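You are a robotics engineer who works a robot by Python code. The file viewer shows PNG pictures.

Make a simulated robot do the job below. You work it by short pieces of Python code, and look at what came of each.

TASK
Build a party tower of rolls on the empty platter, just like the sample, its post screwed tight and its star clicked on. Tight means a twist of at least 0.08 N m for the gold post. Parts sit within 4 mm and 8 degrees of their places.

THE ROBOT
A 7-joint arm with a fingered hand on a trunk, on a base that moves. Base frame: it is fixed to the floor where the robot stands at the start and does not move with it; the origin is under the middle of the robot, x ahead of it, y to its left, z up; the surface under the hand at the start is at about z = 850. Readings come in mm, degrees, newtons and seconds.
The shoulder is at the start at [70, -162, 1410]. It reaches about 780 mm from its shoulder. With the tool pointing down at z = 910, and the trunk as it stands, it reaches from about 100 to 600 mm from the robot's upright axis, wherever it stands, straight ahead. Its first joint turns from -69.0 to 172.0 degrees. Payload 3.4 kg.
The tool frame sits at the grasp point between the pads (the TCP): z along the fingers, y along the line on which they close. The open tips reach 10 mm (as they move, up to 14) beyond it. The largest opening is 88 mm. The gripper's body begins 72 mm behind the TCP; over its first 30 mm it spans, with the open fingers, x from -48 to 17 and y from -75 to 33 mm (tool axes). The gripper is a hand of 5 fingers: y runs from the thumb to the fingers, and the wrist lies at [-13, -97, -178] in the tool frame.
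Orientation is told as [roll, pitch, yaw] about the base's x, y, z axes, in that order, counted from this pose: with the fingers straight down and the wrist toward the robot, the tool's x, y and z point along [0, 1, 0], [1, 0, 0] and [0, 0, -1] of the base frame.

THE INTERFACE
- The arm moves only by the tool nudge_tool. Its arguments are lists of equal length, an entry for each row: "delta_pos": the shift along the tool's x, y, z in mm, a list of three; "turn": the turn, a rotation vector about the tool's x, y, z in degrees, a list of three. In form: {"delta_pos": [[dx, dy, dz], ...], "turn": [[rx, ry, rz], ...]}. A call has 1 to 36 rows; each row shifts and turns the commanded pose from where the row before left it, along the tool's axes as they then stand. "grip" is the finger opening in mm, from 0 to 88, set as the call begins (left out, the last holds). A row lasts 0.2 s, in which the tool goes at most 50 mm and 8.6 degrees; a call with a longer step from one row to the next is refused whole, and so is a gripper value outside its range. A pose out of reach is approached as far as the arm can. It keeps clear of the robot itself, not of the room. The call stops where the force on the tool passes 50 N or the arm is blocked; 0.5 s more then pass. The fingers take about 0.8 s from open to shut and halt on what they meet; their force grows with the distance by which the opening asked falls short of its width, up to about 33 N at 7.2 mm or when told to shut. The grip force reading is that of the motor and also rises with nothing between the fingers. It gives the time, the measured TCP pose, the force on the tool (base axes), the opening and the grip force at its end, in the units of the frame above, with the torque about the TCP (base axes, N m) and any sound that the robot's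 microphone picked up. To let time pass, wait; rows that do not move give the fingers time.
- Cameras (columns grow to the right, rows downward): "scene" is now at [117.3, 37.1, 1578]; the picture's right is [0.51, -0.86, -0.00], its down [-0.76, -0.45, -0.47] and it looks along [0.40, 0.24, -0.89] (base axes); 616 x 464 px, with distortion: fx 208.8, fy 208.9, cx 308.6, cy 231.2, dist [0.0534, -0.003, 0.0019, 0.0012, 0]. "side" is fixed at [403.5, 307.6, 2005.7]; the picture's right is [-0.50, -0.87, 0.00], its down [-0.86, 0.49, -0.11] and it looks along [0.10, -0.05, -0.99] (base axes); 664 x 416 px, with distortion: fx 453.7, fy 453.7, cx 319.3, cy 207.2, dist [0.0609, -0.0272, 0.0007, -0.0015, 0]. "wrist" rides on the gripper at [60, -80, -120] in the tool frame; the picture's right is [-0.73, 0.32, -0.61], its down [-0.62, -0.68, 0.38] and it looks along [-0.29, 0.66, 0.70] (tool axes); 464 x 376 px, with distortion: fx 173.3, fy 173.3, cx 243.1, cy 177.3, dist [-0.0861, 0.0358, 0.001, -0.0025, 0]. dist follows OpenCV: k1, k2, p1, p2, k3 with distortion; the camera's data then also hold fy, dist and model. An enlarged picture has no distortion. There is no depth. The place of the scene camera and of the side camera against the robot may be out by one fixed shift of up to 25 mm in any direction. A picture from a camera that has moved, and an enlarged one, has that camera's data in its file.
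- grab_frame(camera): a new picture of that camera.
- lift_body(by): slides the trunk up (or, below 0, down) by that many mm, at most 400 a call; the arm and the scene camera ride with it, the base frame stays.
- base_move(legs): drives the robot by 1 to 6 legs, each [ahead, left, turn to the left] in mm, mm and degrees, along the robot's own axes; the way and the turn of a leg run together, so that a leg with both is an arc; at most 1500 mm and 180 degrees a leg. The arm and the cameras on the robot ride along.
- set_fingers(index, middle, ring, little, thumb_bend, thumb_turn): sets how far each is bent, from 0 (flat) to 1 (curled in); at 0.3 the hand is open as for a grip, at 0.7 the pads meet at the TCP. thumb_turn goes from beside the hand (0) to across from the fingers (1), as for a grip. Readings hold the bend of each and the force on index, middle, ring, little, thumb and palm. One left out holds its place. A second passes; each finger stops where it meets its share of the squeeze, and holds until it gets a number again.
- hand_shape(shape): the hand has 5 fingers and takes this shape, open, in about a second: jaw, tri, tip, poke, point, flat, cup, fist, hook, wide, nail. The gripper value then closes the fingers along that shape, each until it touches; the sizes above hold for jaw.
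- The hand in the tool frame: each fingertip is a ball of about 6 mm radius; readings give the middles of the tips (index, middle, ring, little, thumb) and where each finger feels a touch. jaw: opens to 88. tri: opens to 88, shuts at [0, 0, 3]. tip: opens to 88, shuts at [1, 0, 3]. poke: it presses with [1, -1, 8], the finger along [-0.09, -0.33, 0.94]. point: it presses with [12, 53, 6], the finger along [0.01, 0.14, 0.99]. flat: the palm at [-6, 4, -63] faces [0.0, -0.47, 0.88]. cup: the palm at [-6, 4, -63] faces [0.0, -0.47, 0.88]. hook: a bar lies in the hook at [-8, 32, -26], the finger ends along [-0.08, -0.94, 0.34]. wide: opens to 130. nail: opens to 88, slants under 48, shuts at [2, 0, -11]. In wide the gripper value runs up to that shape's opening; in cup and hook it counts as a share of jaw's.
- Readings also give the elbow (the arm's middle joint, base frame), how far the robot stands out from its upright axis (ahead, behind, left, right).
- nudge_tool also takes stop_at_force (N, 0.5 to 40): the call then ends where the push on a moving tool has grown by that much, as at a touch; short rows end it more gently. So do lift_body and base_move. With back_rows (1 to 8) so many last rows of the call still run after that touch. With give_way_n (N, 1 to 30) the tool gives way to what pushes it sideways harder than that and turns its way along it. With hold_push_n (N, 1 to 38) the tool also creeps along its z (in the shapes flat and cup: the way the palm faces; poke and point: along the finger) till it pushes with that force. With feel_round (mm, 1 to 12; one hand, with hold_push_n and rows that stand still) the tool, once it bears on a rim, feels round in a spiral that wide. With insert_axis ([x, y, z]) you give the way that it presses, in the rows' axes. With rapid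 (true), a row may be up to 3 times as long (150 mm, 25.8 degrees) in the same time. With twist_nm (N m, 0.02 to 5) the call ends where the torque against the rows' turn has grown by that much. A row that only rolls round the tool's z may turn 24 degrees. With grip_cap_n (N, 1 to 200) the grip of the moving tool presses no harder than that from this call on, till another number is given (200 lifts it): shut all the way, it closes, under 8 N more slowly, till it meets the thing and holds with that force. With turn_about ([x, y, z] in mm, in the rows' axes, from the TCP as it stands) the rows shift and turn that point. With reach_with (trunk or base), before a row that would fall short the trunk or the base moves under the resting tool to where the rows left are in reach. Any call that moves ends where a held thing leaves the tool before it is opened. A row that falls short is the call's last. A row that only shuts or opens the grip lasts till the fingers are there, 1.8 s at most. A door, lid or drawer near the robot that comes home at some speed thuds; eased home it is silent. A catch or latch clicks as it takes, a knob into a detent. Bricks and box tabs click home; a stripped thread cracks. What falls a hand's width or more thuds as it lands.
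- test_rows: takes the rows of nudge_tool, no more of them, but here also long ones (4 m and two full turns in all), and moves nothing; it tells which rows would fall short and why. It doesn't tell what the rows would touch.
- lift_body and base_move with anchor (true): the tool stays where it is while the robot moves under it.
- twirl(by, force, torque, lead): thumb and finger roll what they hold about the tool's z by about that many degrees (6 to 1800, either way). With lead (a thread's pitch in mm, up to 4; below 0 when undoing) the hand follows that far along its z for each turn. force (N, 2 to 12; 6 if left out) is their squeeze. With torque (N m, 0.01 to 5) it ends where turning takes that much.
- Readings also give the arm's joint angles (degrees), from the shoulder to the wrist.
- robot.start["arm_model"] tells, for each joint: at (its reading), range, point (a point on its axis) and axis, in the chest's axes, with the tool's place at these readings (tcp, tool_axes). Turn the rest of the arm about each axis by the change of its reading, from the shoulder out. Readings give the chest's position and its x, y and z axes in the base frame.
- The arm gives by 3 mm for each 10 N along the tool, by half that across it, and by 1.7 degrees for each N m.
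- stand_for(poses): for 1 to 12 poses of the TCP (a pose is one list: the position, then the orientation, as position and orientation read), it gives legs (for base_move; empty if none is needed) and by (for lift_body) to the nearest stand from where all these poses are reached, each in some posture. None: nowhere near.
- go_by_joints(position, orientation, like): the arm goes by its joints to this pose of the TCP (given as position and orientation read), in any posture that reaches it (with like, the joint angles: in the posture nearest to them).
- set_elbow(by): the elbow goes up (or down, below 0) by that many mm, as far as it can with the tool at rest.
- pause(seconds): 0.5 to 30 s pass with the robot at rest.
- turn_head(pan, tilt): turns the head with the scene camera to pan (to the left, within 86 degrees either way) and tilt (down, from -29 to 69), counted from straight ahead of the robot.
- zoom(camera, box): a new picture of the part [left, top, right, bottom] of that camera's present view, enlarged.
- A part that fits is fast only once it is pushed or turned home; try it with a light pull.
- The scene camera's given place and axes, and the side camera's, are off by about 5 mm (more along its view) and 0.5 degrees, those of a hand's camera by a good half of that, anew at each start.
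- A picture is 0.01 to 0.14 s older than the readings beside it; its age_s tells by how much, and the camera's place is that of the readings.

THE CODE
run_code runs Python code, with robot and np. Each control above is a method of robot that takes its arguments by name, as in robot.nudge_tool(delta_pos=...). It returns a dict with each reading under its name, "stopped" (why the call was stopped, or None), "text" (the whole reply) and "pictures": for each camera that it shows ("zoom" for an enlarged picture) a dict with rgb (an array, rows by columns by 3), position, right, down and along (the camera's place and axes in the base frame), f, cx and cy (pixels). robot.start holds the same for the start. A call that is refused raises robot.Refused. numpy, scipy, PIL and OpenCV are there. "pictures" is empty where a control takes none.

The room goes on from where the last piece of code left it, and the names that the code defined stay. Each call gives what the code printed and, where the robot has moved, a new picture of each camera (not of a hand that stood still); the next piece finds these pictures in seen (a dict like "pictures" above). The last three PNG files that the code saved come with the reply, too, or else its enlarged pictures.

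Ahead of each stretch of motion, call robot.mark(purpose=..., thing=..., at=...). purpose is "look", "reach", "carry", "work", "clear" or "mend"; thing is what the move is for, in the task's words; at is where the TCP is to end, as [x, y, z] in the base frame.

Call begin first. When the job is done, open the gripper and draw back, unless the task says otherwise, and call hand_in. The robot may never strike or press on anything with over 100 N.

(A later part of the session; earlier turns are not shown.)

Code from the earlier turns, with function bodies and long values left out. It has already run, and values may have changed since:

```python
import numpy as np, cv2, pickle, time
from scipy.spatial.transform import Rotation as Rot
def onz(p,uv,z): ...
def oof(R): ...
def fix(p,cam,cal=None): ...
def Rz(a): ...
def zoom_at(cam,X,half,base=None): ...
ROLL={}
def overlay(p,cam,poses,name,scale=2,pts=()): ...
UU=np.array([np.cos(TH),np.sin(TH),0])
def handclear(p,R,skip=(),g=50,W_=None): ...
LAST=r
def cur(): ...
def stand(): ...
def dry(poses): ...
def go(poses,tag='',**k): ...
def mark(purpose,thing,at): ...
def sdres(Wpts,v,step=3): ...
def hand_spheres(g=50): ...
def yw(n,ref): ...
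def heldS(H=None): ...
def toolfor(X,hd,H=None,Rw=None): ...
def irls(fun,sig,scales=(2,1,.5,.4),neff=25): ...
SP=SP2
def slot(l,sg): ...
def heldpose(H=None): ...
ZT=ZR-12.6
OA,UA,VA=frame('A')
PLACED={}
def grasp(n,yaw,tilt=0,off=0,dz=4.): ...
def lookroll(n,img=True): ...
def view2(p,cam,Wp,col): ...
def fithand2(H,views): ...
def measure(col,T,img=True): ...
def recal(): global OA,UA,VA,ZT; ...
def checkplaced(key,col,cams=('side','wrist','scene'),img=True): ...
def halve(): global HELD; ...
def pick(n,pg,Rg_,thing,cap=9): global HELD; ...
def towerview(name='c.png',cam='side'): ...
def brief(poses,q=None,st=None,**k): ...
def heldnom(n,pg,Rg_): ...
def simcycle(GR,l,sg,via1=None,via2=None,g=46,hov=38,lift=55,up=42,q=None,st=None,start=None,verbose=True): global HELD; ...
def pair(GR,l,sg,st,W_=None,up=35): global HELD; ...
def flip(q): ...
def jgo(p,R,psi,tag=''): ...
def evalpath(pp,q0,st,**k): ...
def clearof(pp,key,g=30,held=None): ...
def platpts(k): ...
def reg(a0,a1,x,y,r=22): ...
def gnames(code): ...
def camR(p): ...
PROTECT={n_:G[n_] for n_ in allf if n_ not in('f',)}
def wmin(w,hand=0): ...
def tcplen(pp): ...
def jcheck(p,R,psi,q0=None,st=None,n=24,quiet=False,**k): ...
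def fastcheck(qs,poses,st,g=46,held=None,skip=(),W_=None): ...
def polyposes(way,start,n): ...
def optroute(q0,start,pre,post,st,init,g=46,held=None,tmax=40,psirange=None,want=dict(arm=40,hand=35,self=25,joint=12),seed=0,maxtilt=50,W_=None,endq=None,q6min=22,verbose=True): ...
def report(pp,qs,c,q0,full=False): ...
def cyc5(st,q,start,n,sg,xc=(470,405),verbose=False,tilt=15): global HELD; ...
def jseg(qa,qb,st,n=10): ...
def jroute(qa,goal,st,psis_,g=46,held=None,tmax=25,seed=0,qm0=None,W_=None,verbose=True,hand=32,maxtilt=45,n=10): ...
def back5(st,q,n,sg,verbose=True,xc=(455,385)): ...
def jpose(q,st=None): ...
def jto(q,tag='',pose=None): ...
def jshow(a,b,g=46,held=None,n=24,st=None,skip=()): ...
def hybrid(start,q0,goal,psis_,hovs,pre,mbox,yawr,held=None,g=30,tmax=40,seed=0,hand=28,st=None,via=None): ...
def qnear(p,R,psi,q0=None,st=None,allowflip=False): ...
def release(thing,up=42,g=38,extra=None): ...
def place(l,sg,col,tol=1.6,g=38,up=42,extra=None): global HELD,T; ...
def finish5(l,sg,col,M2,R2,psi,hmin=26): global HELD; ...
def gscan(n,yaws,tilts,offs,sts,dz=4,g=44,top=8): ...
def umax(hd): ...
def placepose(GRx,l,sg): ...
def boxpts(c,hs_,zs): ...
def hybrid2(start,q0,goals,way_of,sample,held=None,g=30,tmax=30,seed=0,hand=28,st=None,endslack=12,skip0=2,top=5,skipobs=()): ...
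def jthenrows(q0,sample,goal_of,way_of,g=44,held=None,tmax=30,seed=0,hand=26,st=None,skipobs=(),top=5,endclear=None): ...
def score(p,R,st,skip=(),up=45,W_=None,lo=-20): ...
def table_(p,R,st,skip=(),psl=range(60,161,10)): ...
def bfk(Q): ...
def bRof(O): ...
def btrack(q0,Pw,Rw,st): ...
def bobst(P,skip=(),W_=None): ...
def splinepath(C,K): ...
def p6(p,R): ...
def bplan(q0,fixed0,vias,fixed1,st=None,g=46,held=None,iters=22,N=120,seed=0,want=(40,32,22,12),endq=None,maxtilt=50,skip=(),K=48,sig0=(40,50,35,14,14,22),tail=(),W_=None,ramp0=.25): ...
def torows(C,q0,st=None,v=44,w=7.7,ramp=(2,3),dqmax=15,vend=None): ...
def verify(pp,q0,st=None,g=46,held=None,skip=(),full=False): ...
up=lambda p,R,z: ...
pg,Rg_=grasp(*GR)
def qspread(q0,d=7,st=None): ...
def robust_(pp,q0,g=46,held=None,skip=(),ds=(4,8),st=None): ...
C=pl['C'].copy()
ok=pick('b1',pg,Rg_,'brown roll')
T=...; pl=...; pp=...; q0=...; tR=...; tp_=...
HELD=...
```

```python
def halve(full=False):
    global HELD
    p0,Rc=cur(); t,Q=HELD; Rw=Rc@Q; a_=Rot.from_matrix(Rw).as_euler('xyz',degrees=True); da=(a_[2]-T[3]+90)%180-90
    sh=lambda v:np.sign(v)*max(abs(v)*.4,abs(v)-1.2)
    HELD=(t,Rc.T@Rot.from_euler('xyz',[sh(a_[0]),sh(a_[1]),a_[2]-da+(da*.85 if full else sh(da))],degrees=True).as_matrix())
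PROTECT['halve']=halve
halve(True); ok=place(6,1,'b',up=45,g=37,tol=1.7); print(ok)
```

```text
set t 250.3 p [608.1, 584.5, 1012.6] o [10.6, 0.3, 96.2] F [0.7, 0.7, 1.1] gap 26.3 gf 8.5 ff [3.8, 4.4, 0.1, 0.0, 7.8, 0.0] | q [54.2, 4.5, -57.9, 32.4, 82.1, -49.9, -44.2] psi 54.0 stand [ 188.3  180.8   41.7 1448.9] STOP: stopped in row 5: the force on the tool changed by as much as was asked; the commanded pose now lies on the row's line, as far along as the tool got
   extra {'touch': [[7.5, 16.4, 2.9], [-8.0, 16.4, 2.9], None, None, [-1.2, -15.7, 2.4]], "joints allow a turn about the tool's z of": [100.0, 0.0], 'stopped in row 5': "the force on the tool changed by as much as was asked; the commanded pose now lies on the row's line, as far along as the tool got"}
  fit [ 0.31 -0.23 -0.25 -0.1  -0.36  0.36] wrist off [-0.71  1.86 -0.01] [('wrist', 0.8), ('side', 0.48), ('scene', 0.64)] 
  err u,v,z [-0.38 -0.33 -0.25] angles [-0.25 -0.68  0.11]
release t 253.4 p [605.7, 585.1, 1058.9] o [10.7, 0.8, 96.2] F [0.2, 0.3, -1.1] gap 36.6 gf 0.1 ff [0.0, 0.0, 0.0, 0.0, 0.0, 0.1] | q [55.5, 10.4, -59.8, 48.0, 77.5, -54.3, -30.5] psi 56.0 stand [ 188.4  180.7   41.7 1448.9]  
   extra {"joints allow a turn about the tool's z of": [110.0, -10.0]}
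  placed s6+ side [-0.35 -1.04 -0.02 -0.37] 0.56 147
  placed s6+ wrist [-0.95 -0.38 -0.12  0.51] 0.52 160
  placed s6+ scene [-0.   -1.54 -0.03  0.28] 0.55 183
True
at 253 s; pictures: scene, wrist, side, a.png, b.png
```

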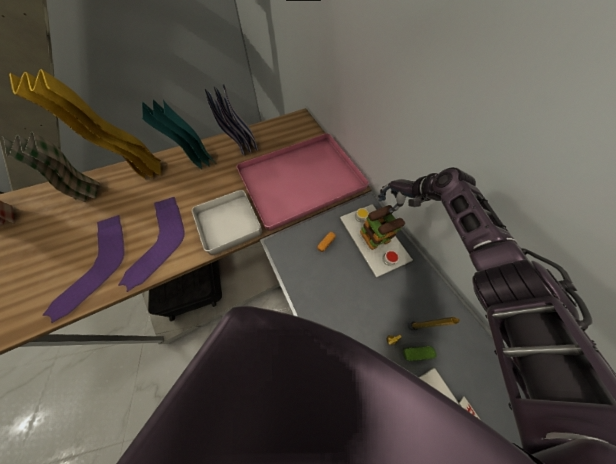

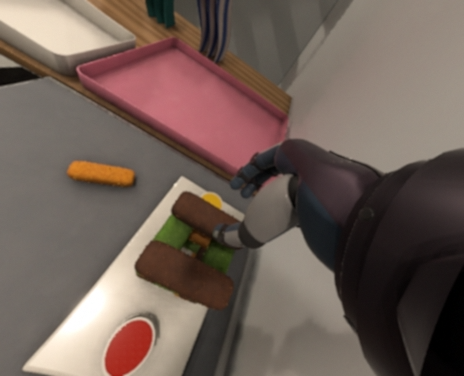

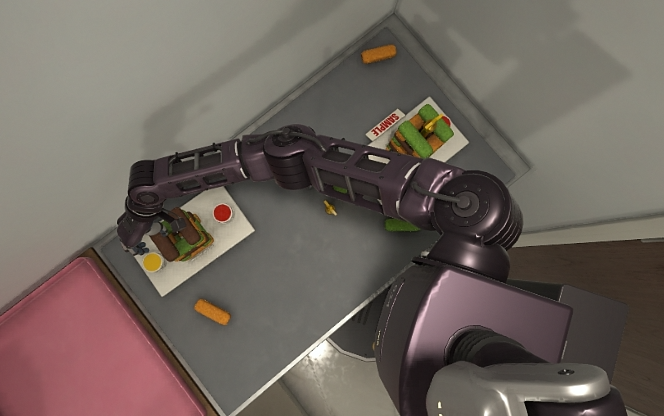

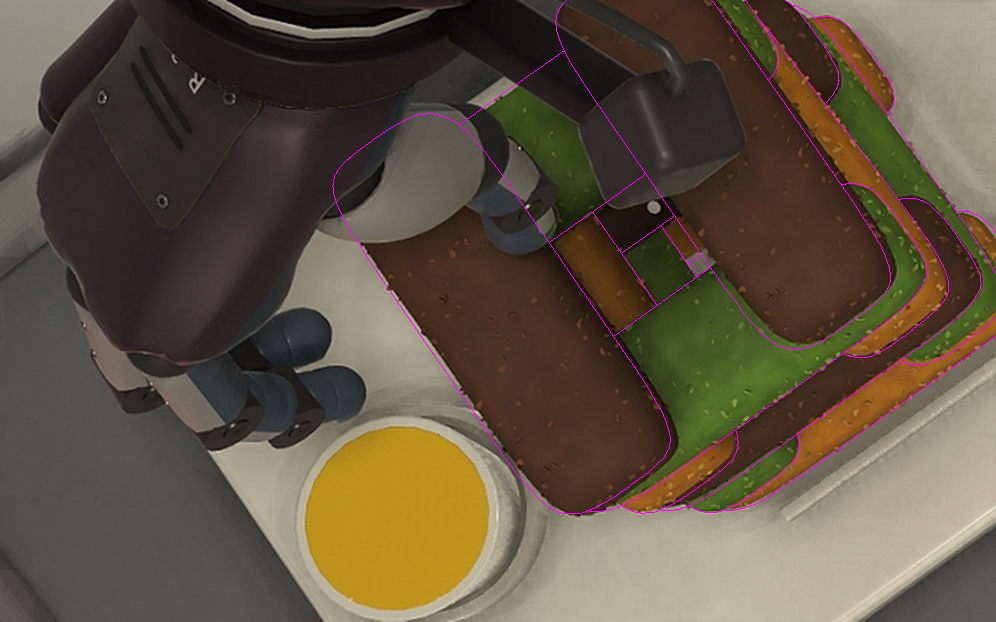

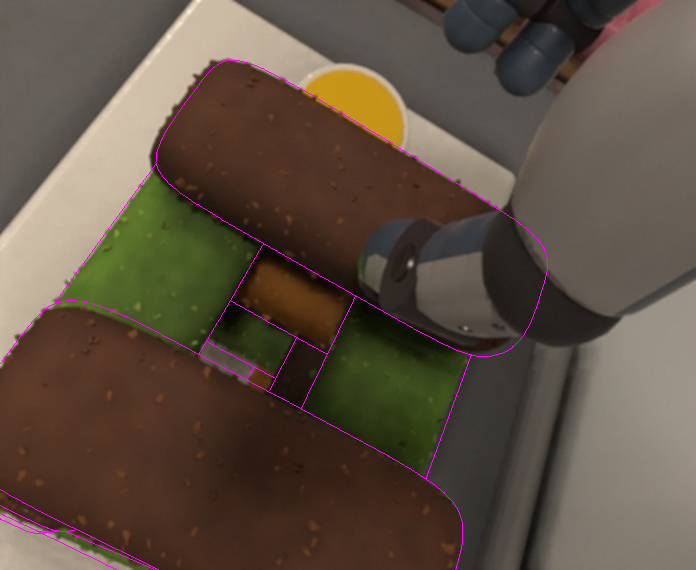

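```python
PLACED['s6-']=slot(6,-1)+np.r_[1.2*UA-.2*VA,0]; PLACED['s6+']=slot(6,1)+np.r_[-.3*UA-1.1*VA,0]
q0=np.array(LAST['joint angles']); p0,Rc=cur(); lookroll('o1',False)
for tl,of in ((0,4),(5,4),(10,4)):
    GRo=('o1',yw('o1',0),tl,of); po,Ro=grasp(*GRo); pp7,Rp7=placepose(GRo,7,-1); print(GRo,handclear(po,Ro,('o1',),46)[:2]); table_(po,Ro,stand(),('o1',),range(100,161,15)); print('  p7'); table_(pp7+[0,0,15],Rp7,stand(),(),range(110,146,10))
```

```text
o1 side [ 0.15 -0.1  -0.02] 0.99
wrist no view 2365 is not a number from 0 to 464
('o1', np.float64(-15.993397049777656), 0, 4) [(19.8, 'wallB', 17), (38.1, 'table', 21)]
    100 [  1.  54. -40.  38.  23. -10.  85.] jm 36 cl 18 sstar self 109 [ 525.  -56. 1255.]
    115 [  7.  57. -60.  38.   7.  -9. 115.] jm 36 cl 28 sstar self 113 [ 538.  -52. 1264.]
    130 [ 15.  59. -81.  38. -12.  -9. 149.] jm 23 cl 38 sstar self 117 [ 551.  -45. 1272.]
    145 [  23.   59. -102.   38.  -26.  -11.  177.] jm -5 cl 46 sstar self 121 [ 563.  -34. 1277.]
    160 [  31.   57. -123.   38.  -33.  -14. -161.] jm 11 cl 53 sstar self 120 [ 573.  -20. 1279.]
  p7
    110 [  75.    2. -114.   71.   47.  -79.  122.] jm 2 cl 175 wallB self 34 [ 557.  315. 1356.]
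    120 [  79.   -0. -123.   71.   54.  -74.  126.] jm 7 cl 177 wallB self 31 [ 553.  327. 1377.]
    130 [  84.   -4. -131.   71.   60.  -69.  130.] jm 12 cl 179 s6- self 26 [ 545.  340. 1396.]
    140 [  87.   -7. -139.   71.   67.  -63.  133.] jm 8 cl 179 s6- self 21 [ 534.  352. 1414.]
('o1', np.float64(-15.993397049777656), 5, 4) [(20.9, 'wallB', 17), (37.2, 'table', 21)]
    100 [  0.  54. -39.  34.  46.  -3.  64.] jm 32 cl 15 sstar self 108 [ 522.  -55. 1251.]
    115 [  5.  56. -58.  34. -36.  -3. 160.] jm 12 cl 23 sstar self 112 [ 533.  -52. 1260.]
    130 [  12.   58.  -78.   34.  -61.   -7. -161.] jm 11 cl 31 sstar self 115 [ 545.  -46. 1266.]
    145 [  20.   58.  -99.   34.  -61.  -11. -146.] jm 26 cl 38 sstar self 118 [ 555.  -37. 1271.]
    160 [  27.   57. -119.   34.  -58.  -15. -135.] jm 28 cl 43 sstar self 119 [ 564.  -26. 1272.]
  p7
    110 [  75.    5. -114.   76.   43.  -76.  127.] jm 5 cl 167 wallB self 39 [ 568.  304. 1356.]
    120 [  80.    2. -123.   76.   50.  -72.  132.] jm 9 cl 169 wallB self 35 [ 564.  317. 1378.]
    130 [  84.   -1. -131.   76.   56.  -66.  136.] jm 15 cl 174 wallB self 30 [ 556.  331. 1399.]
    140 [  88.   -5. -139.   76.   61.  -61.  140.] jm 8 cl 177 s6- self 24 [ 543.  345. 1417.]
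('o1', np.float64(-15.993397049777656), 10, 4) [(22.0, 'wallB', 17), (36.1, 'table', 21)]
    100 [  1.  52. -39.  28. 172.  -6. -60.] jm -8 cl 10 sstar self 107 [ 521.  -48. 1245.]
    115 [   5.   54.  -57.   28. -141.   -7.  -93.] jm 23 cl 16 sstar self 110 [ 529.  -47. 1251.]
    130 [  10.   56.  -75.   28. -112.  -10. -108.] jm 26 cl 22 sstar self 113 [ 538.  -42. 1256.]
    145 [  16.   56.  -95.   28.  -93.  -14. -112.] jm 26 cl 26 sstar self 115 [ 545.  -36. 1259.]
    160 [  22.   55. -114.   28.  -80.  -18. -111.] jm 26 cl 30 sstar self 117 [ 552.  -28. 1260.]
  p7
    110 [  75.    7. -115.   80.   39.  -74.  133.] jm 7 cl 160 wallB self 44 [ 577.  293. 1355.]
    120 [  80.    5. -124.   80.   45.  -70.  138.] jm 11 cl 161 wallB self 40 [ 573.  308. 1379.]
    130 [  85.    1. -132.   80.   50.  -65.  143.] jm 15 cl 167 wallB self 34 [ 564.  323. 1400.]
    140 [  89.   -3. -140.   80.   55.  -59.  148.] jm 7 cl 175 s6- self 28 [ 552.  338. 1420.]
at 253 s; pictures: 838_zoom.png
```

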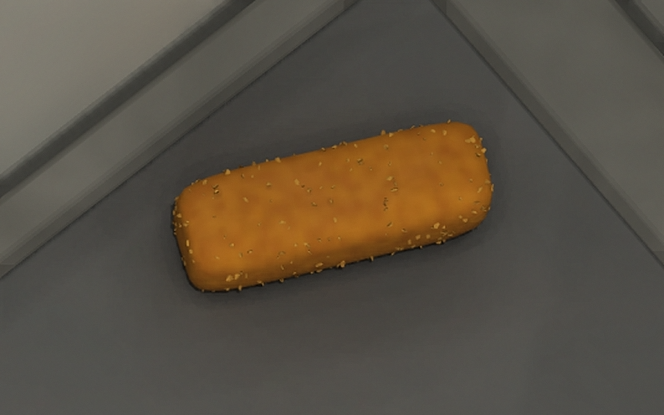

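```python
GR=('o1',yw('o1',0),0,0); pg,Rg_=grasp(*GR); pp7,Rp7=placepose(GR,7,-1)
endq=lambda Q:np.maximum(0,np.abs(Q[:,4]+5)-25)*.2+np.maximum(0,np.abs(Q[:,6]-135)-20)*.2
res3=[]
for seed,vias in ((0,[[660,450,1100,0,10,70],[660,150,1040,-5,10,15]]),(1,[[650,430,1110,-15,-10,70],[720,140,1060,-15,-10,20]])):
    pl3=bplan(qspread(q0,8),[p6(p0,Rc)],vias,[up(pg,Rg_,125),up(pg,Rg_,88),up(pg,Rg_,60)],None,46,None,skip=('o1','table'),tail=[up(pg,Rg_,z_) for z_ in (45,30,15,0)],seed=seed,want=(38,36,22,14),endq=endq,iters=22)
    pp=torows(pl3['C'],q0); qs,c=verify(pp,q0,None,46,None,('o1',)); robust_(pp+[(pg+[0,0,30],Rg_),(pg,Rg_)],q0,skip=('o1','table'),ds=(8,14)); res3.append(pl3)
```

```text
J 40.0 vias [[680.0, 471.0, 1079.0, 10.0, 6.0, 82.0], [594.0, 144.0, 1097.0, 4.0, 26.0, 54.0]] qend [ 13.  59. -77.  37. -11.  -9. 146.]
22 rows len 772 arm 40 wallB 1 hand 22 wallB 21 self 54 joint 21 dq 14 q6 18 qend [ 17.  74. -85.  62.  -1. -18. 141.]
  psi-8 24 rows len 832 arm 32 sstar 23 hand 22 wallB 21 self 51 joint 16 dq 15 q6 8 qend [ 10.  58. -70.  37.  -4.  -8. 134.]
  psi+8 24 rows len 832 arm 39 sstar 23 hand 22 wallB 21 self 56 joint 11 dq 15 q6 9 qend [ 17.  59. -87.  37. -20.  -9. 161.]
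  psi-14 24 rows len 832 arm 30 sstar 23 hand 22 wallB 21 self 49 joint 11 dq 18 q6 8 qend [  8.  58. -64.  37.   2.  -8. 124.]
  psi+14 24 rows len 832 arm 40 wallB 1 hand 22 wallB 21 self 57 joint 5 dq 15 q6 10 qend [ 18.  59. -92.  37. -23. -10. 167.]
J 40.1 vias [[663.0, 467.0, 1087.0, 13.0, 8.0, 82.0], [601.0, 132.0, 1090.0, 2.0, 26.0, 54.0]] qend [ 13.  59. -77.  37. -11.  -9. 146.]
22 rows len 770 arm 42 wallB 1 hand 22 wallB 21 self 54 joint 20 dq 14 q6 18 qend [ 17.  74. -84.  62.  -1. -18. 141.]
  psi-8 24 rows len 830 arm 32 sstar 23 hand 22 wallB 21 self 52 joint 15 dq 15 q6 8 qend [ 10.  58. -70.  37.  -4.  -8. 134.]
  psi+8 24 rows len 830 arm 39 sstar 23 hand 22 wallB 21 self 56 joint 11 dq 15 q6 9 qend [ 17.  59. -87.  37. -19.  -9. 161.]
  psi-14 24 rows len 830 arm 30 sstar 23 hand 22 wallB 21 self 49 joint 10 dq 18 q6 8 qend [  8.  58. -64.  37.   2.  -8. 123.]
  psi+14 24 rows len 830 arm 41 sstar 23 hand 22 wallB 21 self 57 joint 5 dq 15 q6 10 qend [ 18.  59. -92.  37. -23. -10. 167.]
at 253 s; pictures: none, as the robot has not moved
```

```python
pl3=res3[1]; pp=torows(pl3['C'],q0); qs,c=verify(pp,q0,None,46,None,('o1',),True)
HELD0=HELD; HELD=heldnom('o1',pg,Rg_); hS=heldS(); HELD=HELD0; qo=pl3['Q'][-1]
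pl4=bplan(qspread(qo,6),[up(pg,Rg_,0),up(pg,Rg_,40),up(pg,Rg_,85)],[[700,150,1020,15,20,2],[642,417,1080,15,20,3]],[up(pp7,Rp7,60),up(pp7,Rp7,35),up(pp7,Rp7,15)],None,30,hS,skip=('o1','table'),tail=[up(pp7,Rp7,7),up(pp7,Rp7,0)],iters=22,want=(36,36,20,11),maxtilt=40)
pp4=torows(pl4['C'],qo); qs4,c4=verify(pp4,qo,None,30,hS,('o1','table'),True); robust_(pp4+[(pp7,Rp7)],qo,30,hS,('o1','table'),ds=(6,10))
```

```text
22 rows len 770 arm 42 wallB 1 hand 22 wallB 21 self 54 joint 20 dq 14 q6 18 qend [ 17.  74. -84.  62.  -1. -18. 141.]
0 [ 611.  572. 1062.] [11.  2. 95.] [ 55.  13. -60.  53.  76. -55. -26.] 43 wallB 29 s6+ 54
1 [ 621.  546. 1067.] [11.  3. 92.] [ 53.  19. -61.  61.  74. -56. -19.] 42 wallB 32 s6+ 64
2 [ 631.  505. 1073.] [11.  5. 87.] [ 51.  27. -61.  72.  71. -58.  -9.] 45 wallB 37 s6- 78
3 [ 638.  463. 1078.] [11.  8. 83.] [ 49.  35. -60.  82.  68. -59.  -1.] 52 wallB 49 s6- 90
4 [ 641.  420. 1081.] [10. 10. 78.] [ 46.  42. -60.  91.  66. -60.   7.] 61 wallB 61 wallB 101
5 [ 642.  378. 1083.] [ 9. 12. 74.] [ 43.  49. -59.  99.  64. -61.  13.] 72 wallB 66 wallB 110
6 [ 642.  335. 1083.] [ 8. 13. 69.] [ 40.  56. -58. 105.  62. -60.  19.] 84 wallB 72 wallB 119
7 [ 642.  292. 1082.] [ 7. 15. 64.] [ 36.  63. -57. 111.  61. -58.  24.] 97 wallB 43 post 126
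8 [ 643.  249. 1080.] [ 6. 16. 59.] [ 31.  70. -57. 115.  59. -55.  29.] 109 wallB 32 post 131
9 [ 644.  207. 1077.] [ 5. 17. 54.] [ 26.  78. -57. 117.  57. -50.  35.] 119 wallR 51 post 130
10 [ 649.  165. 1073.] [ 4. 17. 47.] [ 21.  85. -58. 118.  54. -43.  42.] 101 wallR 78 post 128
11 [ 658.  123. 1067.] [ 3. 16. 40.] [ 18.  90. -61. 117.  50. -35.  51.] 91 wallR 97 wallB 126
12 [ 670.   84. 1059.] [ 2. 15. 33.] [ 15.  94. -65. 115.  43. -28.  62.] 86 wallR 89 sample 125
13 [ 684.   49. 1051.] [ 2. 14. 25.] [ 15.  96. -69. 111.  34. -23.  75.] 84 wallR 85 wallB 124
14 [ 700.   18. 1042.] [ 1. 12. 18.] [ 17.  96. -75. 106.  25. -20.  90.] 83 wallR 75 wallB 124
15 [ 717.   -9. 1032.] [ 1. 10. 11.] [ 19.  95. -80. 101.  16. -19. 103.] 82 wallR 65 wallB 124
16 [ 735.  -35. 1021.] [1. 7. 4.] [ 21.  93. -83.  95.   9. -19. 116.] 83 wallR 53 wallB 124
17 [ 754.  -59. 1008.] [ 0.  5. -3.] [ 21.  91. -85.  89.   4. -20. 126.] 86 wallR 42 wallB 125
18 [772. -82. 991.] [  0.   2. -10.] [ 20.  86. -86.  81.   3. -21. 133.] 92 wallR 31 wallB 125
19 [785. -98. 967.] [  0.   0. -15.] [ 19.  81. -85.  72.   2. -21. 137.] 91 sample 23 wallB 125
20 [ 787. -101.  946.] [  0.   0. -16.] [ 18.  77. -85.  65.   0. -19. 140.] 82 sample 22 wallB 125
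21 [ 787. -101.  936.] [  0.   0. -16.] [ 17.  74. -84.  62.  -1. -18. 141.] 78 sample 22 wallB 124
J 42.7 vias [[652.0, 126.0, 869.0, 28.0, 31.0, 7.0], [662.0, 415.0, 1050.0, 27.0, 30.0, 1.0]] qend [  80.   -3. -129.   70.   57.  -70.  129.]
22 rows len 789 arm 43 post 11 hand 11 s6- 21 self 30 joint 9 dq 14 q6 6 qend [  82.   -1. -127.   72.   57.  -71.  129.]
0 [ 787. -101.  884.] [  0.   0. -16.] [ 13.  61. -79.  42.  -9. -11. 146.] 46 sstar 24 wallB 118
1 [ 787. -100.  905.] [  0.   0. -16.] [ 15.  67. -82.  52.  -6. -15. 144.] 61 sstar 24 wallB 121
2 [775. -80. 934.] [  3.   3. -14.] [ 16.  75. -84.  66.  -3. -17. 143.] 72 sample 31 wallB 124
3 [753. -43. 931.] [  7.   8. -10.] [ 16.  76. -83.  71.  -4. -13. 144.] 64 sample 45 wallB 124
4 [732.  -6. 922.] [11. 12. -7.] [ 17.  75. -84.  73.  -3. -10. 143.] 58 sample 57 wallB 124
5 [713.  32. 915.] [15. 17. -4.] [ 22.  73. -88.  75.   1.  -7. 140.] 55 sample 57 sample 125
6 [696.  72. 911.] [19. 21. -1.] [ 30.  71. -96.  77.   6.  -6. 138.] 55 sample 56 sample 128
7 [682. 113. 911.] [22. 24.  1.] [  38.   69. -105.   79.   11.   -6.  137.] 57 sample 57 platterB 130
8 [672. 155. 918.] [24. 26.  3.] [  47.   66. -113.   82.   17.   -8.  136.] 68 sample 56 platterB 129
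9 [665. 196. 931.] [26. 28.  3.] [  55.   63. -120.   86.   22.  -10.  136.] 89 post 51 g1 126
10 [661. 236. 947.] [26. 29.  3.] [  61.   60. -124.   89.   27.  -14.  135.] 61 post 43 post 124
11 [657. 275. 966.] [27. 29.  3.] [  67.   57. -126.   93.   32.  -19.  135.] 43 post 36 post 120
12 [655. 314. 986.] [26. 28.  3.] [  72.   54. -127.   95.   36.  -25.  135.] 43 post 31 post 116
13 [ 651.  352. 1007.] [25. 27.  3.] [  76.   49. -126.   97.   40.  -31.  135.] 62 post 49 post 111
14 [ 646.  390. 1028.] [23. 25.  3.] [  79.   44. -126.   98.   44.  -37.  135.] 94 post 72 wallB 104
15 [ 638.  427. 1047.] [20. 22.  3.] [  83.   37. -125.   98.   47.  -45.  136.] 111 wallB 51 s6- 94
16 [ 625.  465. 1064.] [15. 17.  3.] [  85.   28. -125.   95.   51.  -53.  135.] 113 wallB 36 s6- 80
17 [ 610.  498. 1077.] [10. 11.  4.] [  87.   19. -124.   92.   54.  -61.  134.] 123 wallB 38 s6- 65
18 [ 595.  526. 1083.] [5. 6. 5.] [  87.   10. -125.   86.   57.  -68.  132.] 141 wallB 40 s6- 50
19 [ 583.  545. 1081.] [2. 2. 6.] [  86.    3. -126.   80.   58.  -72.  130.] 161 wallB 39 s6- 37
20 [ 579.  552. 1064.] [0. 0. 6.] [  84.   -1. -127.   74.   58.  -72.  129.] 174 wallB 22 s6- 31
21 [ 579.  552. 1053.] [0. 0. 6.] [  82.   -1. -127.   72.   57.  -71.  129.] 177 wallB 11 s6- 30
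  psi-6 23 rows len 804 arm 42 sstar 0 hand -4 s6- 22 self 33 joint 3 dq 14 q6 6 qend [  74.    2. -117.   70.   47.  -77.  123.]
  psi+6 23 rows len 804 arm 43 post 11 hand -4 s6- 22 self 20 joint 7 dq 14 q6 6 qend [  85.   -8. -140.   70.   66.  -62.  133.]
  psi-10 23 rows len 804 arm 39 sstar 0 hand -4 s6- 22 self 35 joint 1 dq 14 q6 7 qend [  71.    3. -111.   70.   43.  -79.  121.]
  psi+10 23 rows len 804 arm 43 post 11 hand -4 s6- 22 self 15 joint 0 dq 14 q6 6 qend [  88.  -11. -147.   70.   71.  -58.  135.]
at 253 s; pictures: none, as the robot has not moved
```

```python
if dry(pp+[(pg,Rg_)]):
    mark('reach','orange roll',pg); r=go(pp,'hover',grip=46); o=lookroll('o1')
    q0=np.array(LAST['joint angles']); verify([(pg+[0,0,z_],Rg_) for z_ in (45,30,15,0)],q0,None,46,None,('o1','table'))
```

```text
every row is in reach
hover t 259.0 p [792.0, -100.0, 932.4] o [0.3, -0.1, -15.7] F [-0.4, -0.1, -0.1] gap 44.5 gf 0.0 ff [0.1, 0.0, 0.0, 0.2, 0.0, 0.0] | q [15.1, 73.9, -80.6, 61.5, 0.9, -18.0, 137.3] psi 133.0 stand [ 188.7  177.5   41.7 1448.4]  
   extra {"joints allow a turn about the tool's z of": [80.0, -10.0]}
   o1 side [0.14 0.02 0.05] 0.45
   o1 wrist [-0.66 -1.05  0.08] 0.67
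4 rows len 45 arm 36 sstar 3 hand 22 wallB 0 self 116 joint 31 dq 8 q6 10 qend [ 12.  59. -75.  39.  -8. -10. 141.]
at 259 s; pictures: scene, wrist, side, a.png, b.png
```

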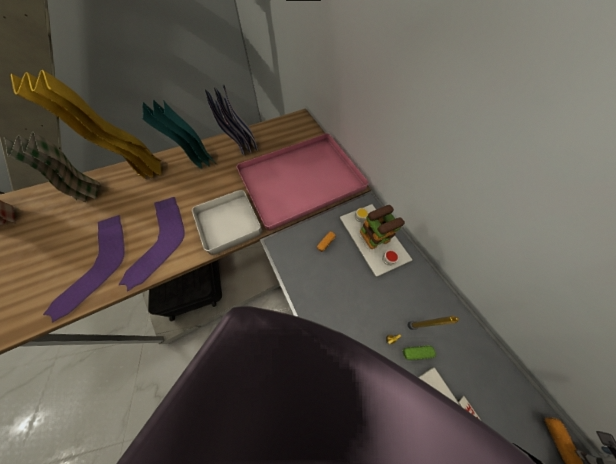

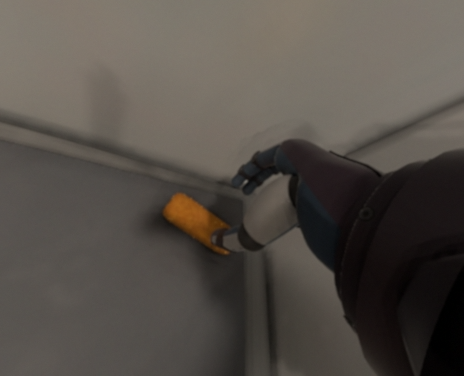

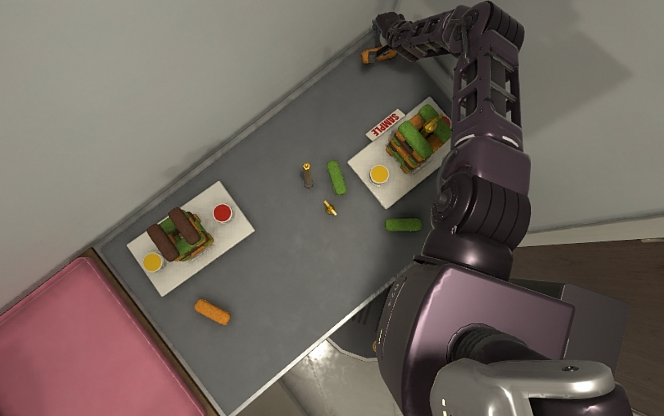

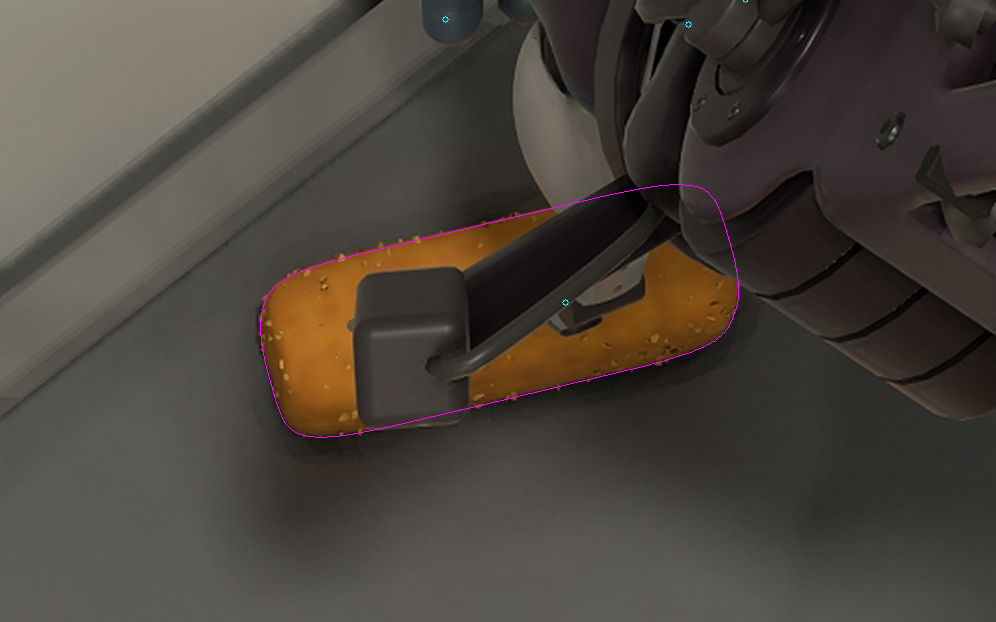

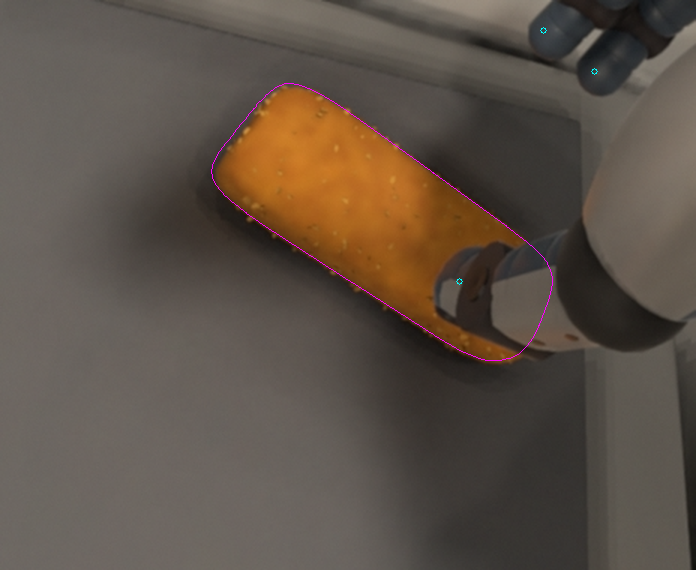

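```python
p=zoom_at('side',ROLL['o1'][:3],70); q_=fix(p,'side')
for uv in ((60/1.5,372/1.5),(330/1.5,163/1.5),(60/1.5,240/1.5)):
    X=onz(q_,np.array(uv),ZT); print(np.round(X),round(X@UU,1))
S=hand_spheres(46); Cc=S[:,:3]@Rg_.T+pg; print([(round(c@UU+r_),round(c[2]-r_)) for c,r_ in zip(Cc[16:24],S[16:24,3])])
```

```text
[823. -25. 859.] 807.8
[834. -92. 859.] 807.1
[846. -38. 859.] 828.5
[(798, 915), (805, 896), (801, 876), (794, 865), (793, 919), (804, 897), (800, 874), (788, 865)]
at 259 s; pictures: 848_zoom.png
```

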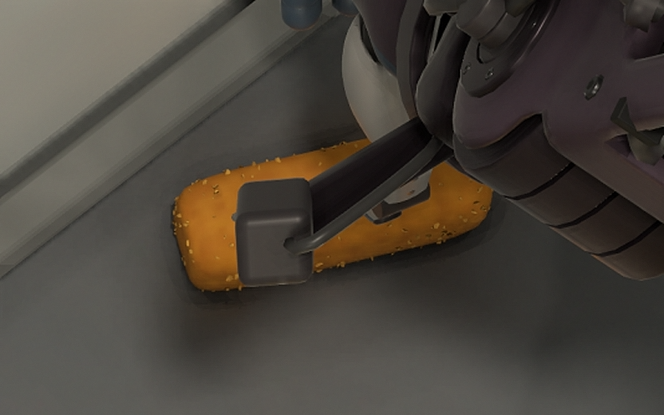

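```python
ok=pick('o1',pg,Rg_,'orange roll'); print(ok)
if ok:
    T=slot(7,-1); tp_,tR=toolfor(T[:3],T[3]); p0,Rc=cur(); q0=np.array(LAST['joint angles']); print(np.round(tp_),oof(tR),HELD[0])
    pl4=bplan(qspread(q0,4),[p6(p0,Rc),up(p0,Rc,40),up(p0,Rc,85)],[[670,126,920,25,28,7],[662,415,1060,25,28,1]],[up(tp_,tR,60),up(tp_,tR,35),up(tp_,tR,15)],None,30,heldS(),skip=('table',),tail=[up(tp_,tR,7),up(tp_,tR,0)],iters=24,want=(42,42,20,11),maxtilt=40,sig0=(30,40,30,10,10,15))
    pp=torows(pl4['C'],q0); qs,c=verify(pp,q0,None,30,heldS(),('table',),True); robust_(pp+[(tp_,tR)],q0,30,heldS(),('table',),ds=(4,8))
```

```text
down t 261.8 p [786.2, -101.0, 877.2] o [0.3, 0.0, -16.2] F [0.1, 0.4, -0.3] gap 44.5 gf 0.2 ff [0.0, 0.0, 0.0, 0.1, 0.0, 0.0] | q [11.3, 60.0, -73.8, 40.5, -6.9, -10.3, 140.0] psi 126.0 stand [ 188.6  177.6   41.7 1448.4]  
   extra {"joints allow a turn about the tool's z of": [50.0, 0.0]}
   o1 side [ 0.01 -0.13 -0.29] 0.77
   o1 wrist [0.16 0.36 0.76] 0.69
close t 263.4 p [786.4, -100.9, 876.9] o [0.3, 0.0, -16.2] F [0.2, -0.1, -0.7] gap 26.5 gf 8.8 ff [4.5, 4.1, 0.0, 0.0, 8.6, 0.0] | q [11.4, 59.9, -73.9, 40.4, -6.8, -10.3, 139.9] psi 124.0 stand [ 188.7  177.5   41.7 1448.4]  
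   extra {'mean force': [0.21, -0.24, 0.25], 'touch': [[6.5, 15.5, 3.3], [-7.1, 15.0, 3.0], None, None, [0.2, -16.5, 2.1]], "joints allow a turn about the tool's z of": [50.0, 0.0]}
   o1 side [-0.8   0.34 -0.12] 0.76
   o1 wrist [-0.82  0.84  0.11] 0.63
True
[ 579.  552. 1039.] [0.3  0.   6.55] [ 0.64 -0.49  5.14]
J 39.5 vias [[660.0, 124.0, 890.0, 31.0, 32.0, 9.0], [680.0, 405.0, 1030.0, 25.0, 27.0, 2.0]] qend [  82.   -4. -131.   69.   59.  -68.  130.]
22 rows len 782 arm 47 sstar 0 hand 11 s6- 21 self 28 joint 11 dq 13 q6 3 qend [  84.   -3. -130.   72.   59.  -69.  130.]
0 [ 786. -101.  886.] [  0.   0. -16.] [ 11.  62. -75.  44.  -5. -12. 140.] 47 sstar 25 wallB 118
1 [ 786. -100.  907.] [  0.   0. -16.] [ 12.  68. -77.  54.  -3. -16. 139.] 62 sstar 25 wallB 121
2 [775. -81. 937.] [  3.   3. -14.] [ 12.  76. -78.  67.  -0. -17. 139.] 73 sample 31 wallB 123
3 [756. -47. 937.] [  8.   8. -10.] [ 12.  77. -77.  72.  -1. -13. 139.] 70 sample 42 wallB 124
4 [737. -10. 932.] [12. 13. -7.] [ 15.  77. -80.  74.   2.  -9. 136.] 66 sample 53 wallB 124
5 [719.  28. 926.] [16. 17. -3.] [ 23.  75. -88.  76.   8.  -5. 133.] 65 sample 62 wallB 126
6 [704.  67. 923.] [20. 21. -0.] [ 33.  73. -99.  77.  14.  -3. 131.] 66 sample 68 sample 128
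7 [691. 107. 923.] [23. 24.  2.] [  43.   70. -109.   79.   18.   -3.  131.] 69 sample 68 platterB 132
8 [682. 148. 928.] [25. 27.  4.] [  51.   67. -118.   81.   22.   -4.  132.] 77 sample 67 platterB 129
9 [676. 188. 937.] [26. 28.  5.] [  59.   64. -124.   84.   26.   -7.  132.] 96 sample 62 g1 127
10 [673. 228. 950.] [27. 29.  5.] [  65.   60. -128.   87.   30.  -11.  133.] 77 post 56 post 123
11 [670. 268. 965.] [26. 28.  5.] [  70.   56. -130.   90.   34.  -16.  133.] 56 post 51 post 119
12 [668. 306. 982.] [25. 27.  5.] [  74.   52. -131.   92.   38.  -21.  133.] 51 post 43 post 115
13 [ 665.  344. 1000.] [24. 26.  4.] [  78.   47. -131.   94.   41.  -27.  134.] 63 post 54 post 109
14 [ 660.  382. 1018.] [22. 23.  4.] [  81.   42. -130.   94.   44.  -34.  134.] 89 post 59 wallB 101
15 [ 651.  419. 1036.] [18. 20.  4.] [  84.   35. -130.   94.   47.  -41.  135.] 109 wallB 53 s6- 91
16 [ 637.  455. 1053.] [15. 16.  4.] [  86.   28. -129.   93.   50.  -49.  135.] 113 wallB 30 s6- 79
17 [ 620.  490. 1068.] [10. 11.  5.] [  88.   19. -128.   90.   54.  -57.  135.] 123 wallB 30 s6- 65
18 [ 600.  522. 1080.] [5. 6. 6.] [  89.    9. -128.   86.   58.  -65.  133.] 143 wallB 36 s6- 48
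19 [ 585.  544. 1081.] [2. 2. 6.] [  88.    2. -128.   79.   60.  -70.  131.] 164 wallB 38 s6- 35
20 [ 579.  552. 1064.] [0. 0. 7.] [  85.   -2. -129.   74.   60.  -70.  130.] 177 wallB 22 s6- 29
21 [ 579.  552. 1054.] [0. 0. 7.] [  84.   -3. -130.   72.   59.  -69.  130.] 180 wallB 11 s6- 28
  psi-4 23 rows len 797 arm 44 sstar 0 hand -4 s6- 22 self 31 joint 6 dq 13 q6 3 qend [  77.   -0. -122.   69.   52.  -73.  126.]
  psi+4 23 rows len 797 arm 49 sstar 0 hand -4 s6- 22 self 21 joint 8 dq 13 q6 3 qend [  85.   -7. -139.   69.   65.  -62.  133.]
  psi-8 23 rows len 797 arm 42 sstar 0 hand -4 s6- 22 self 33 joint 3 dq 14 q6 3 qend [  74.    2. -116.   69.   47.  -76.  123.]
  psi+8 23 rows len 797 arm 51 post 12 hand -4 s6- 22 self 17 joint 3 dq 13 q6 3 qend [  87.   -9. -144.   69.   69.  -59.  134.]
at 263 s; pictures: scene, wrist, side, 853_zoom.png, 856_zoom.png, 858_zoom.png
```

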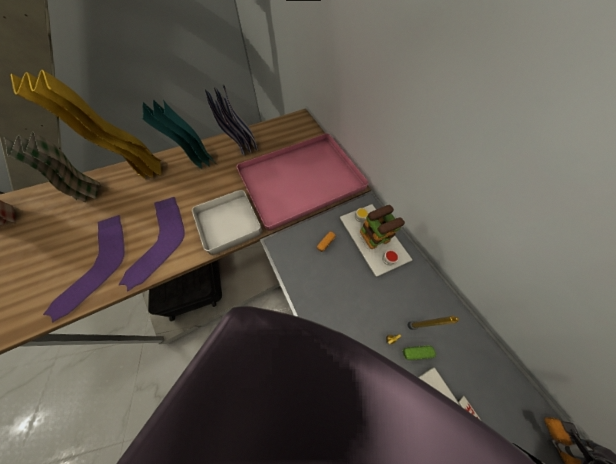

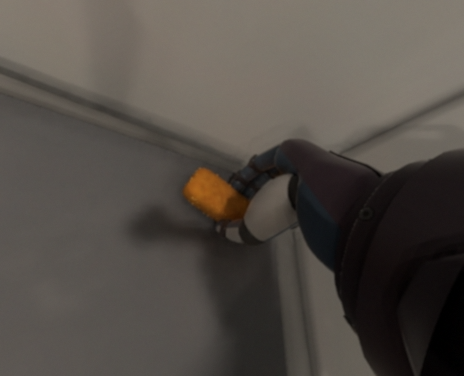

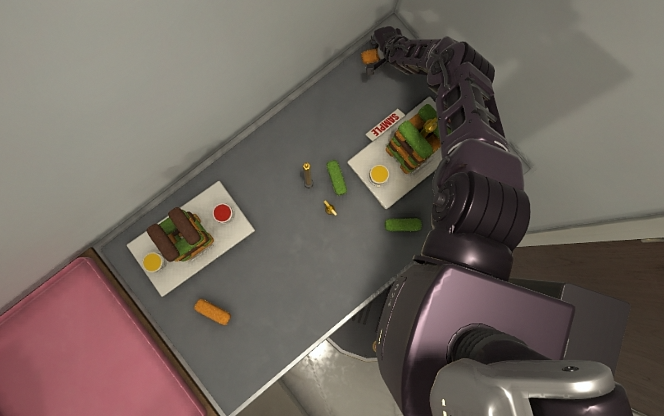

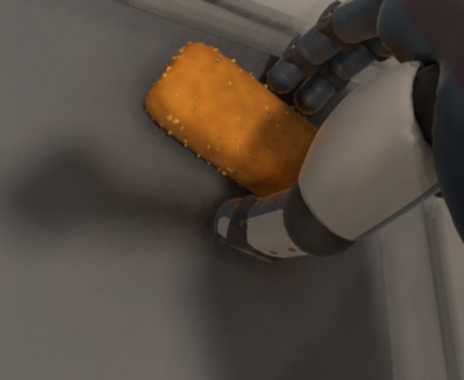

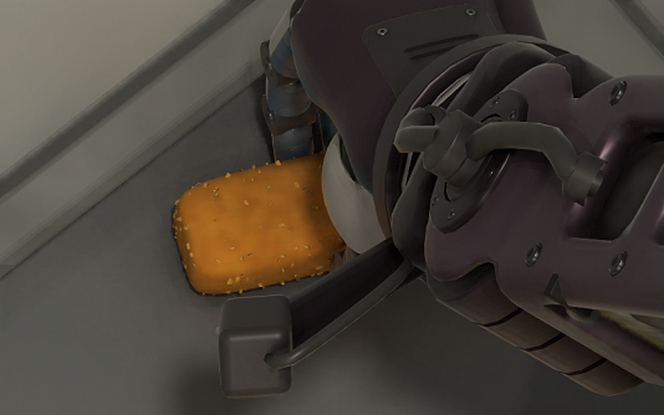

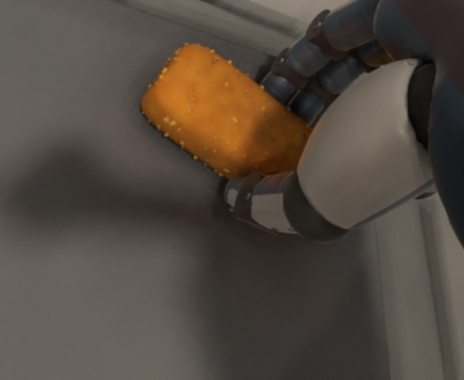

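```python
C=pl4['C'].copy(); C[-3:]=[up(tp_,tR,64),up(tp_,tR,38),up(tp_,tR,18)]; pp=torows(C,q0); verify(pp,q0,None,30,heldS(),('table',))
if dry(pp+[(tp_,tR),(tp_+[0,0,32],tR)]):
    mark('carry','orange roll, layer 7',tp_); r=go(pp,'carry'); HELD=measure('o',T)
```

```text
22 rows len 784 arm 47 sstar 0 hand 14 s6- 21 self 28 joint 11 dq 13 q6 3 qend [  84.   -2. -130.   73.   59.  -69.  130.]
every row is in reach
carry t 269.0 p [578.6, 550.9, 1053.6] o [0.0, 0.0, 7.0] F [-0.1, -0.2, -0.3] gap 25.9 gf 9.4 ff [4.3, 4.4, 0.0, 0.1, 8.7, 0.0] | q [80.8, -0.1, -124.6, 72.9, 54.7, -72.8, 127.1] psi 122.0 stand [ 187.2  179.8   41.7 1450. ]  
   extra {'touch': [[6.4, 14.9, 2.6], [-7.0, 14.9, 2.6], None, None, [1.5, -15.5, 2.3]], "joints allow a turn about the tool's z of": [40.0, -150.0]}
  fit [ 0.38 -0.71  0.16  0.09 -2.16  1.09] wrist off [-2.38  1.97 -0.29] [('wrist', 0.56), ('scene', 0.58)] 
  err u,v,z [-0.17 -0.38 14.99] angles [ 0.08 -1.86  1.54]
at 269 s; pictures: scene, wrist, side, a.png, b.png
```

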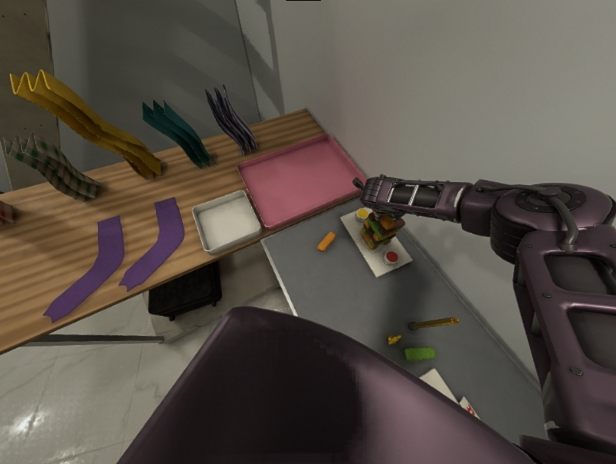

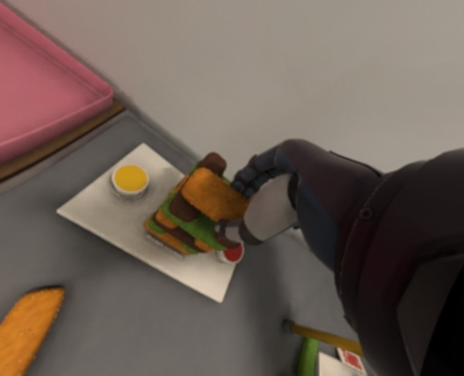

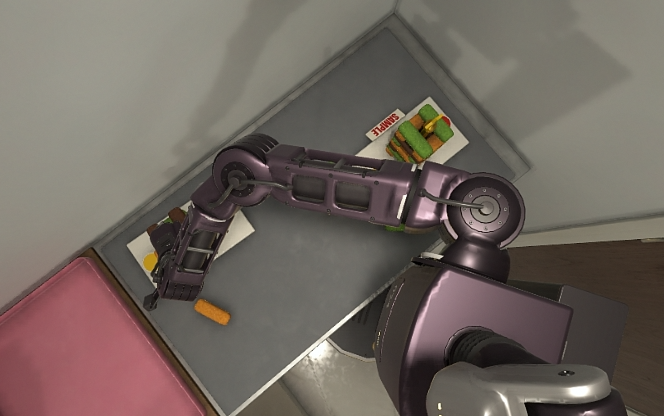

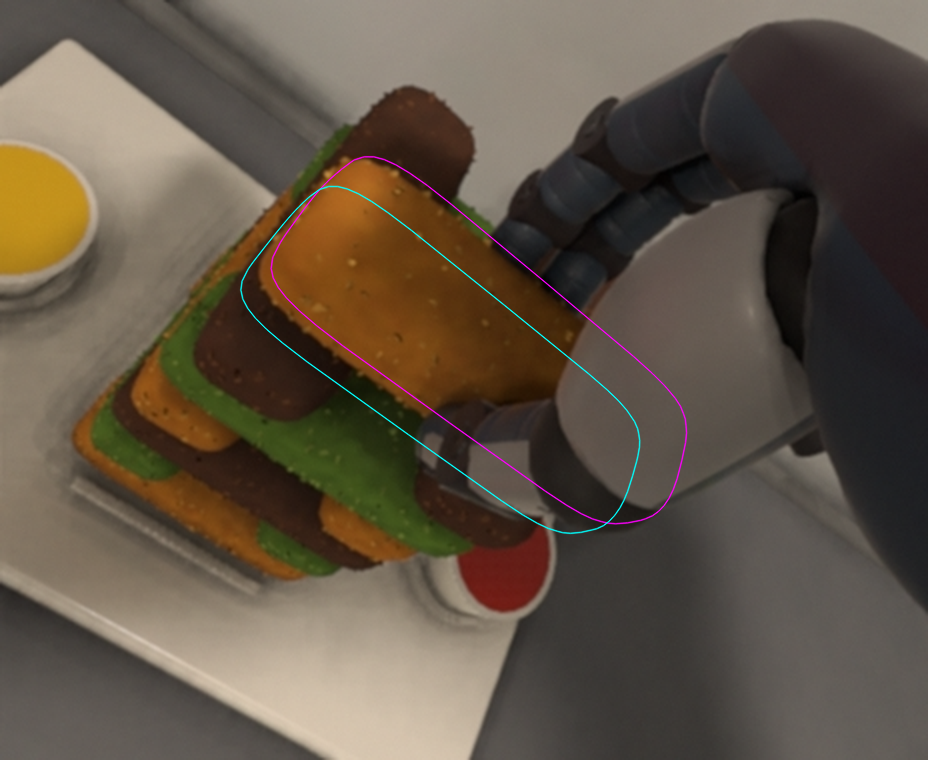

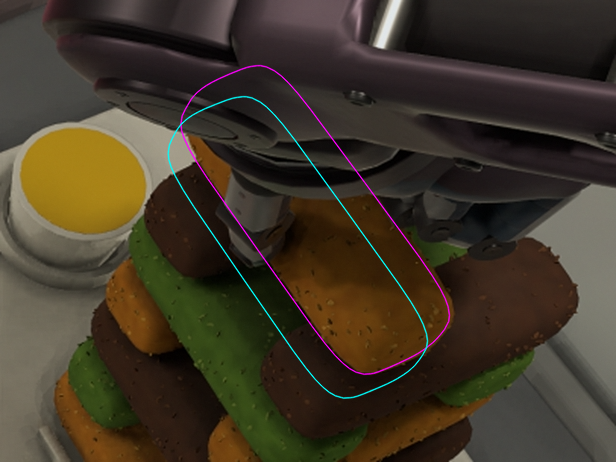

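```python
LCOL='ogbogbog'
def camoff(p,cam,keys):
    vs=[]
    for k in keys:
        x=PLACED[k]; Wp=SP@Rz(x[3]).T+x[:3]
        try: vs.append((Wp,view2(p,cam,Wp,LCOL[int(k[1])-1])))
        except Exception: pass
    x,e_=irls(lambda x:np.concatenate([sdres(Wp+x,v) for Wp,v in vs]),(2,2,1.5),(3,1.5,.8,.5),60); return x,e_
def relmeasure(col,T,cams=('wrist','scene','side'),img=True):
    p0,Rc=cur(); t0,Rr=HELD; piv=np.array([0,0,3.]); L=max(int(k[1]) for k in PLACED); keys=[k for k in PLACED if int(k[1])>=L-2]; V=[]
    for cam in cams:
        p=zoom_at(cam,T[:3]-[0,0,15],80); Wp=(SP@Rr.T+t0)@Rc.T+p0
        try:
            v=view2(p,cam,Wp,col)
            if len(v[2])/v[3]<35: continue
            o,e_=camoff(p,cam,keys); print('  ',cam,'tower offset',o,e_); V.append((v,o))
        except Exception as ex: pass
    def pose(x):
        D=Rr@Rot.from_rotvec(x[3:6],degrees=True).as_matrix()@Rr.T; return piv+D@(t0-piv)+Rr@x[:3],D@Rr
    def fun(x,det=False):
        t,Q=pose(x); W_=(SP@Q.T+t)@Rc.T+p0; r=[sdres(W_+o,v) for v,o in V]; return r if det else np.concatenate(r)
    x,e_=irls(fun,(2.5,2.5,1.5,2,3,3),(3,1.5,.7,.4),25*len(V)); H2=pose(x); X,an=heldpose(H2); an[2]=(an[2]-T[3]+90)%180-90
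    print('  fit',x,[(v[0],round(float(np.mean(np.abs(r)<.6)),2)) for (v,o),r in zip(V,fun(x,True))],'\n  err u,v,z',(X-T[:3])@np.c_[UA,VA,[0,0,1]],'angles',an)
    if img:
        for (v,o),nm_ in zip(V,'abc'):
            hp=np.r_[X+o,T[3]+an[2]]; overlay(v[1],v[0],[hp]+[np.r_[x_[:3]+o,x_[3]] for x_ in PLACED.values()],nm_+'.png',2 if v[0]=='wrist' else 1.5)
    return H2
H2=relmeasure('o',T)
```

```text
wrist tower offset [-1.1   0.43 -1.84] 0.35
   scene tower offset [ 1.12 -0.09 -0.89] 0.55
  fit [-0.2   0.63  0.94 -0.09 -0.13  0.61] [('wrist', 0.42), ('scene', 0.57)] 
  err u,v,z [-0.8  -0.62 15.92] angles [-0.03 -1.99  2.15]
at 269 s; pictures: a.png, b.png
```

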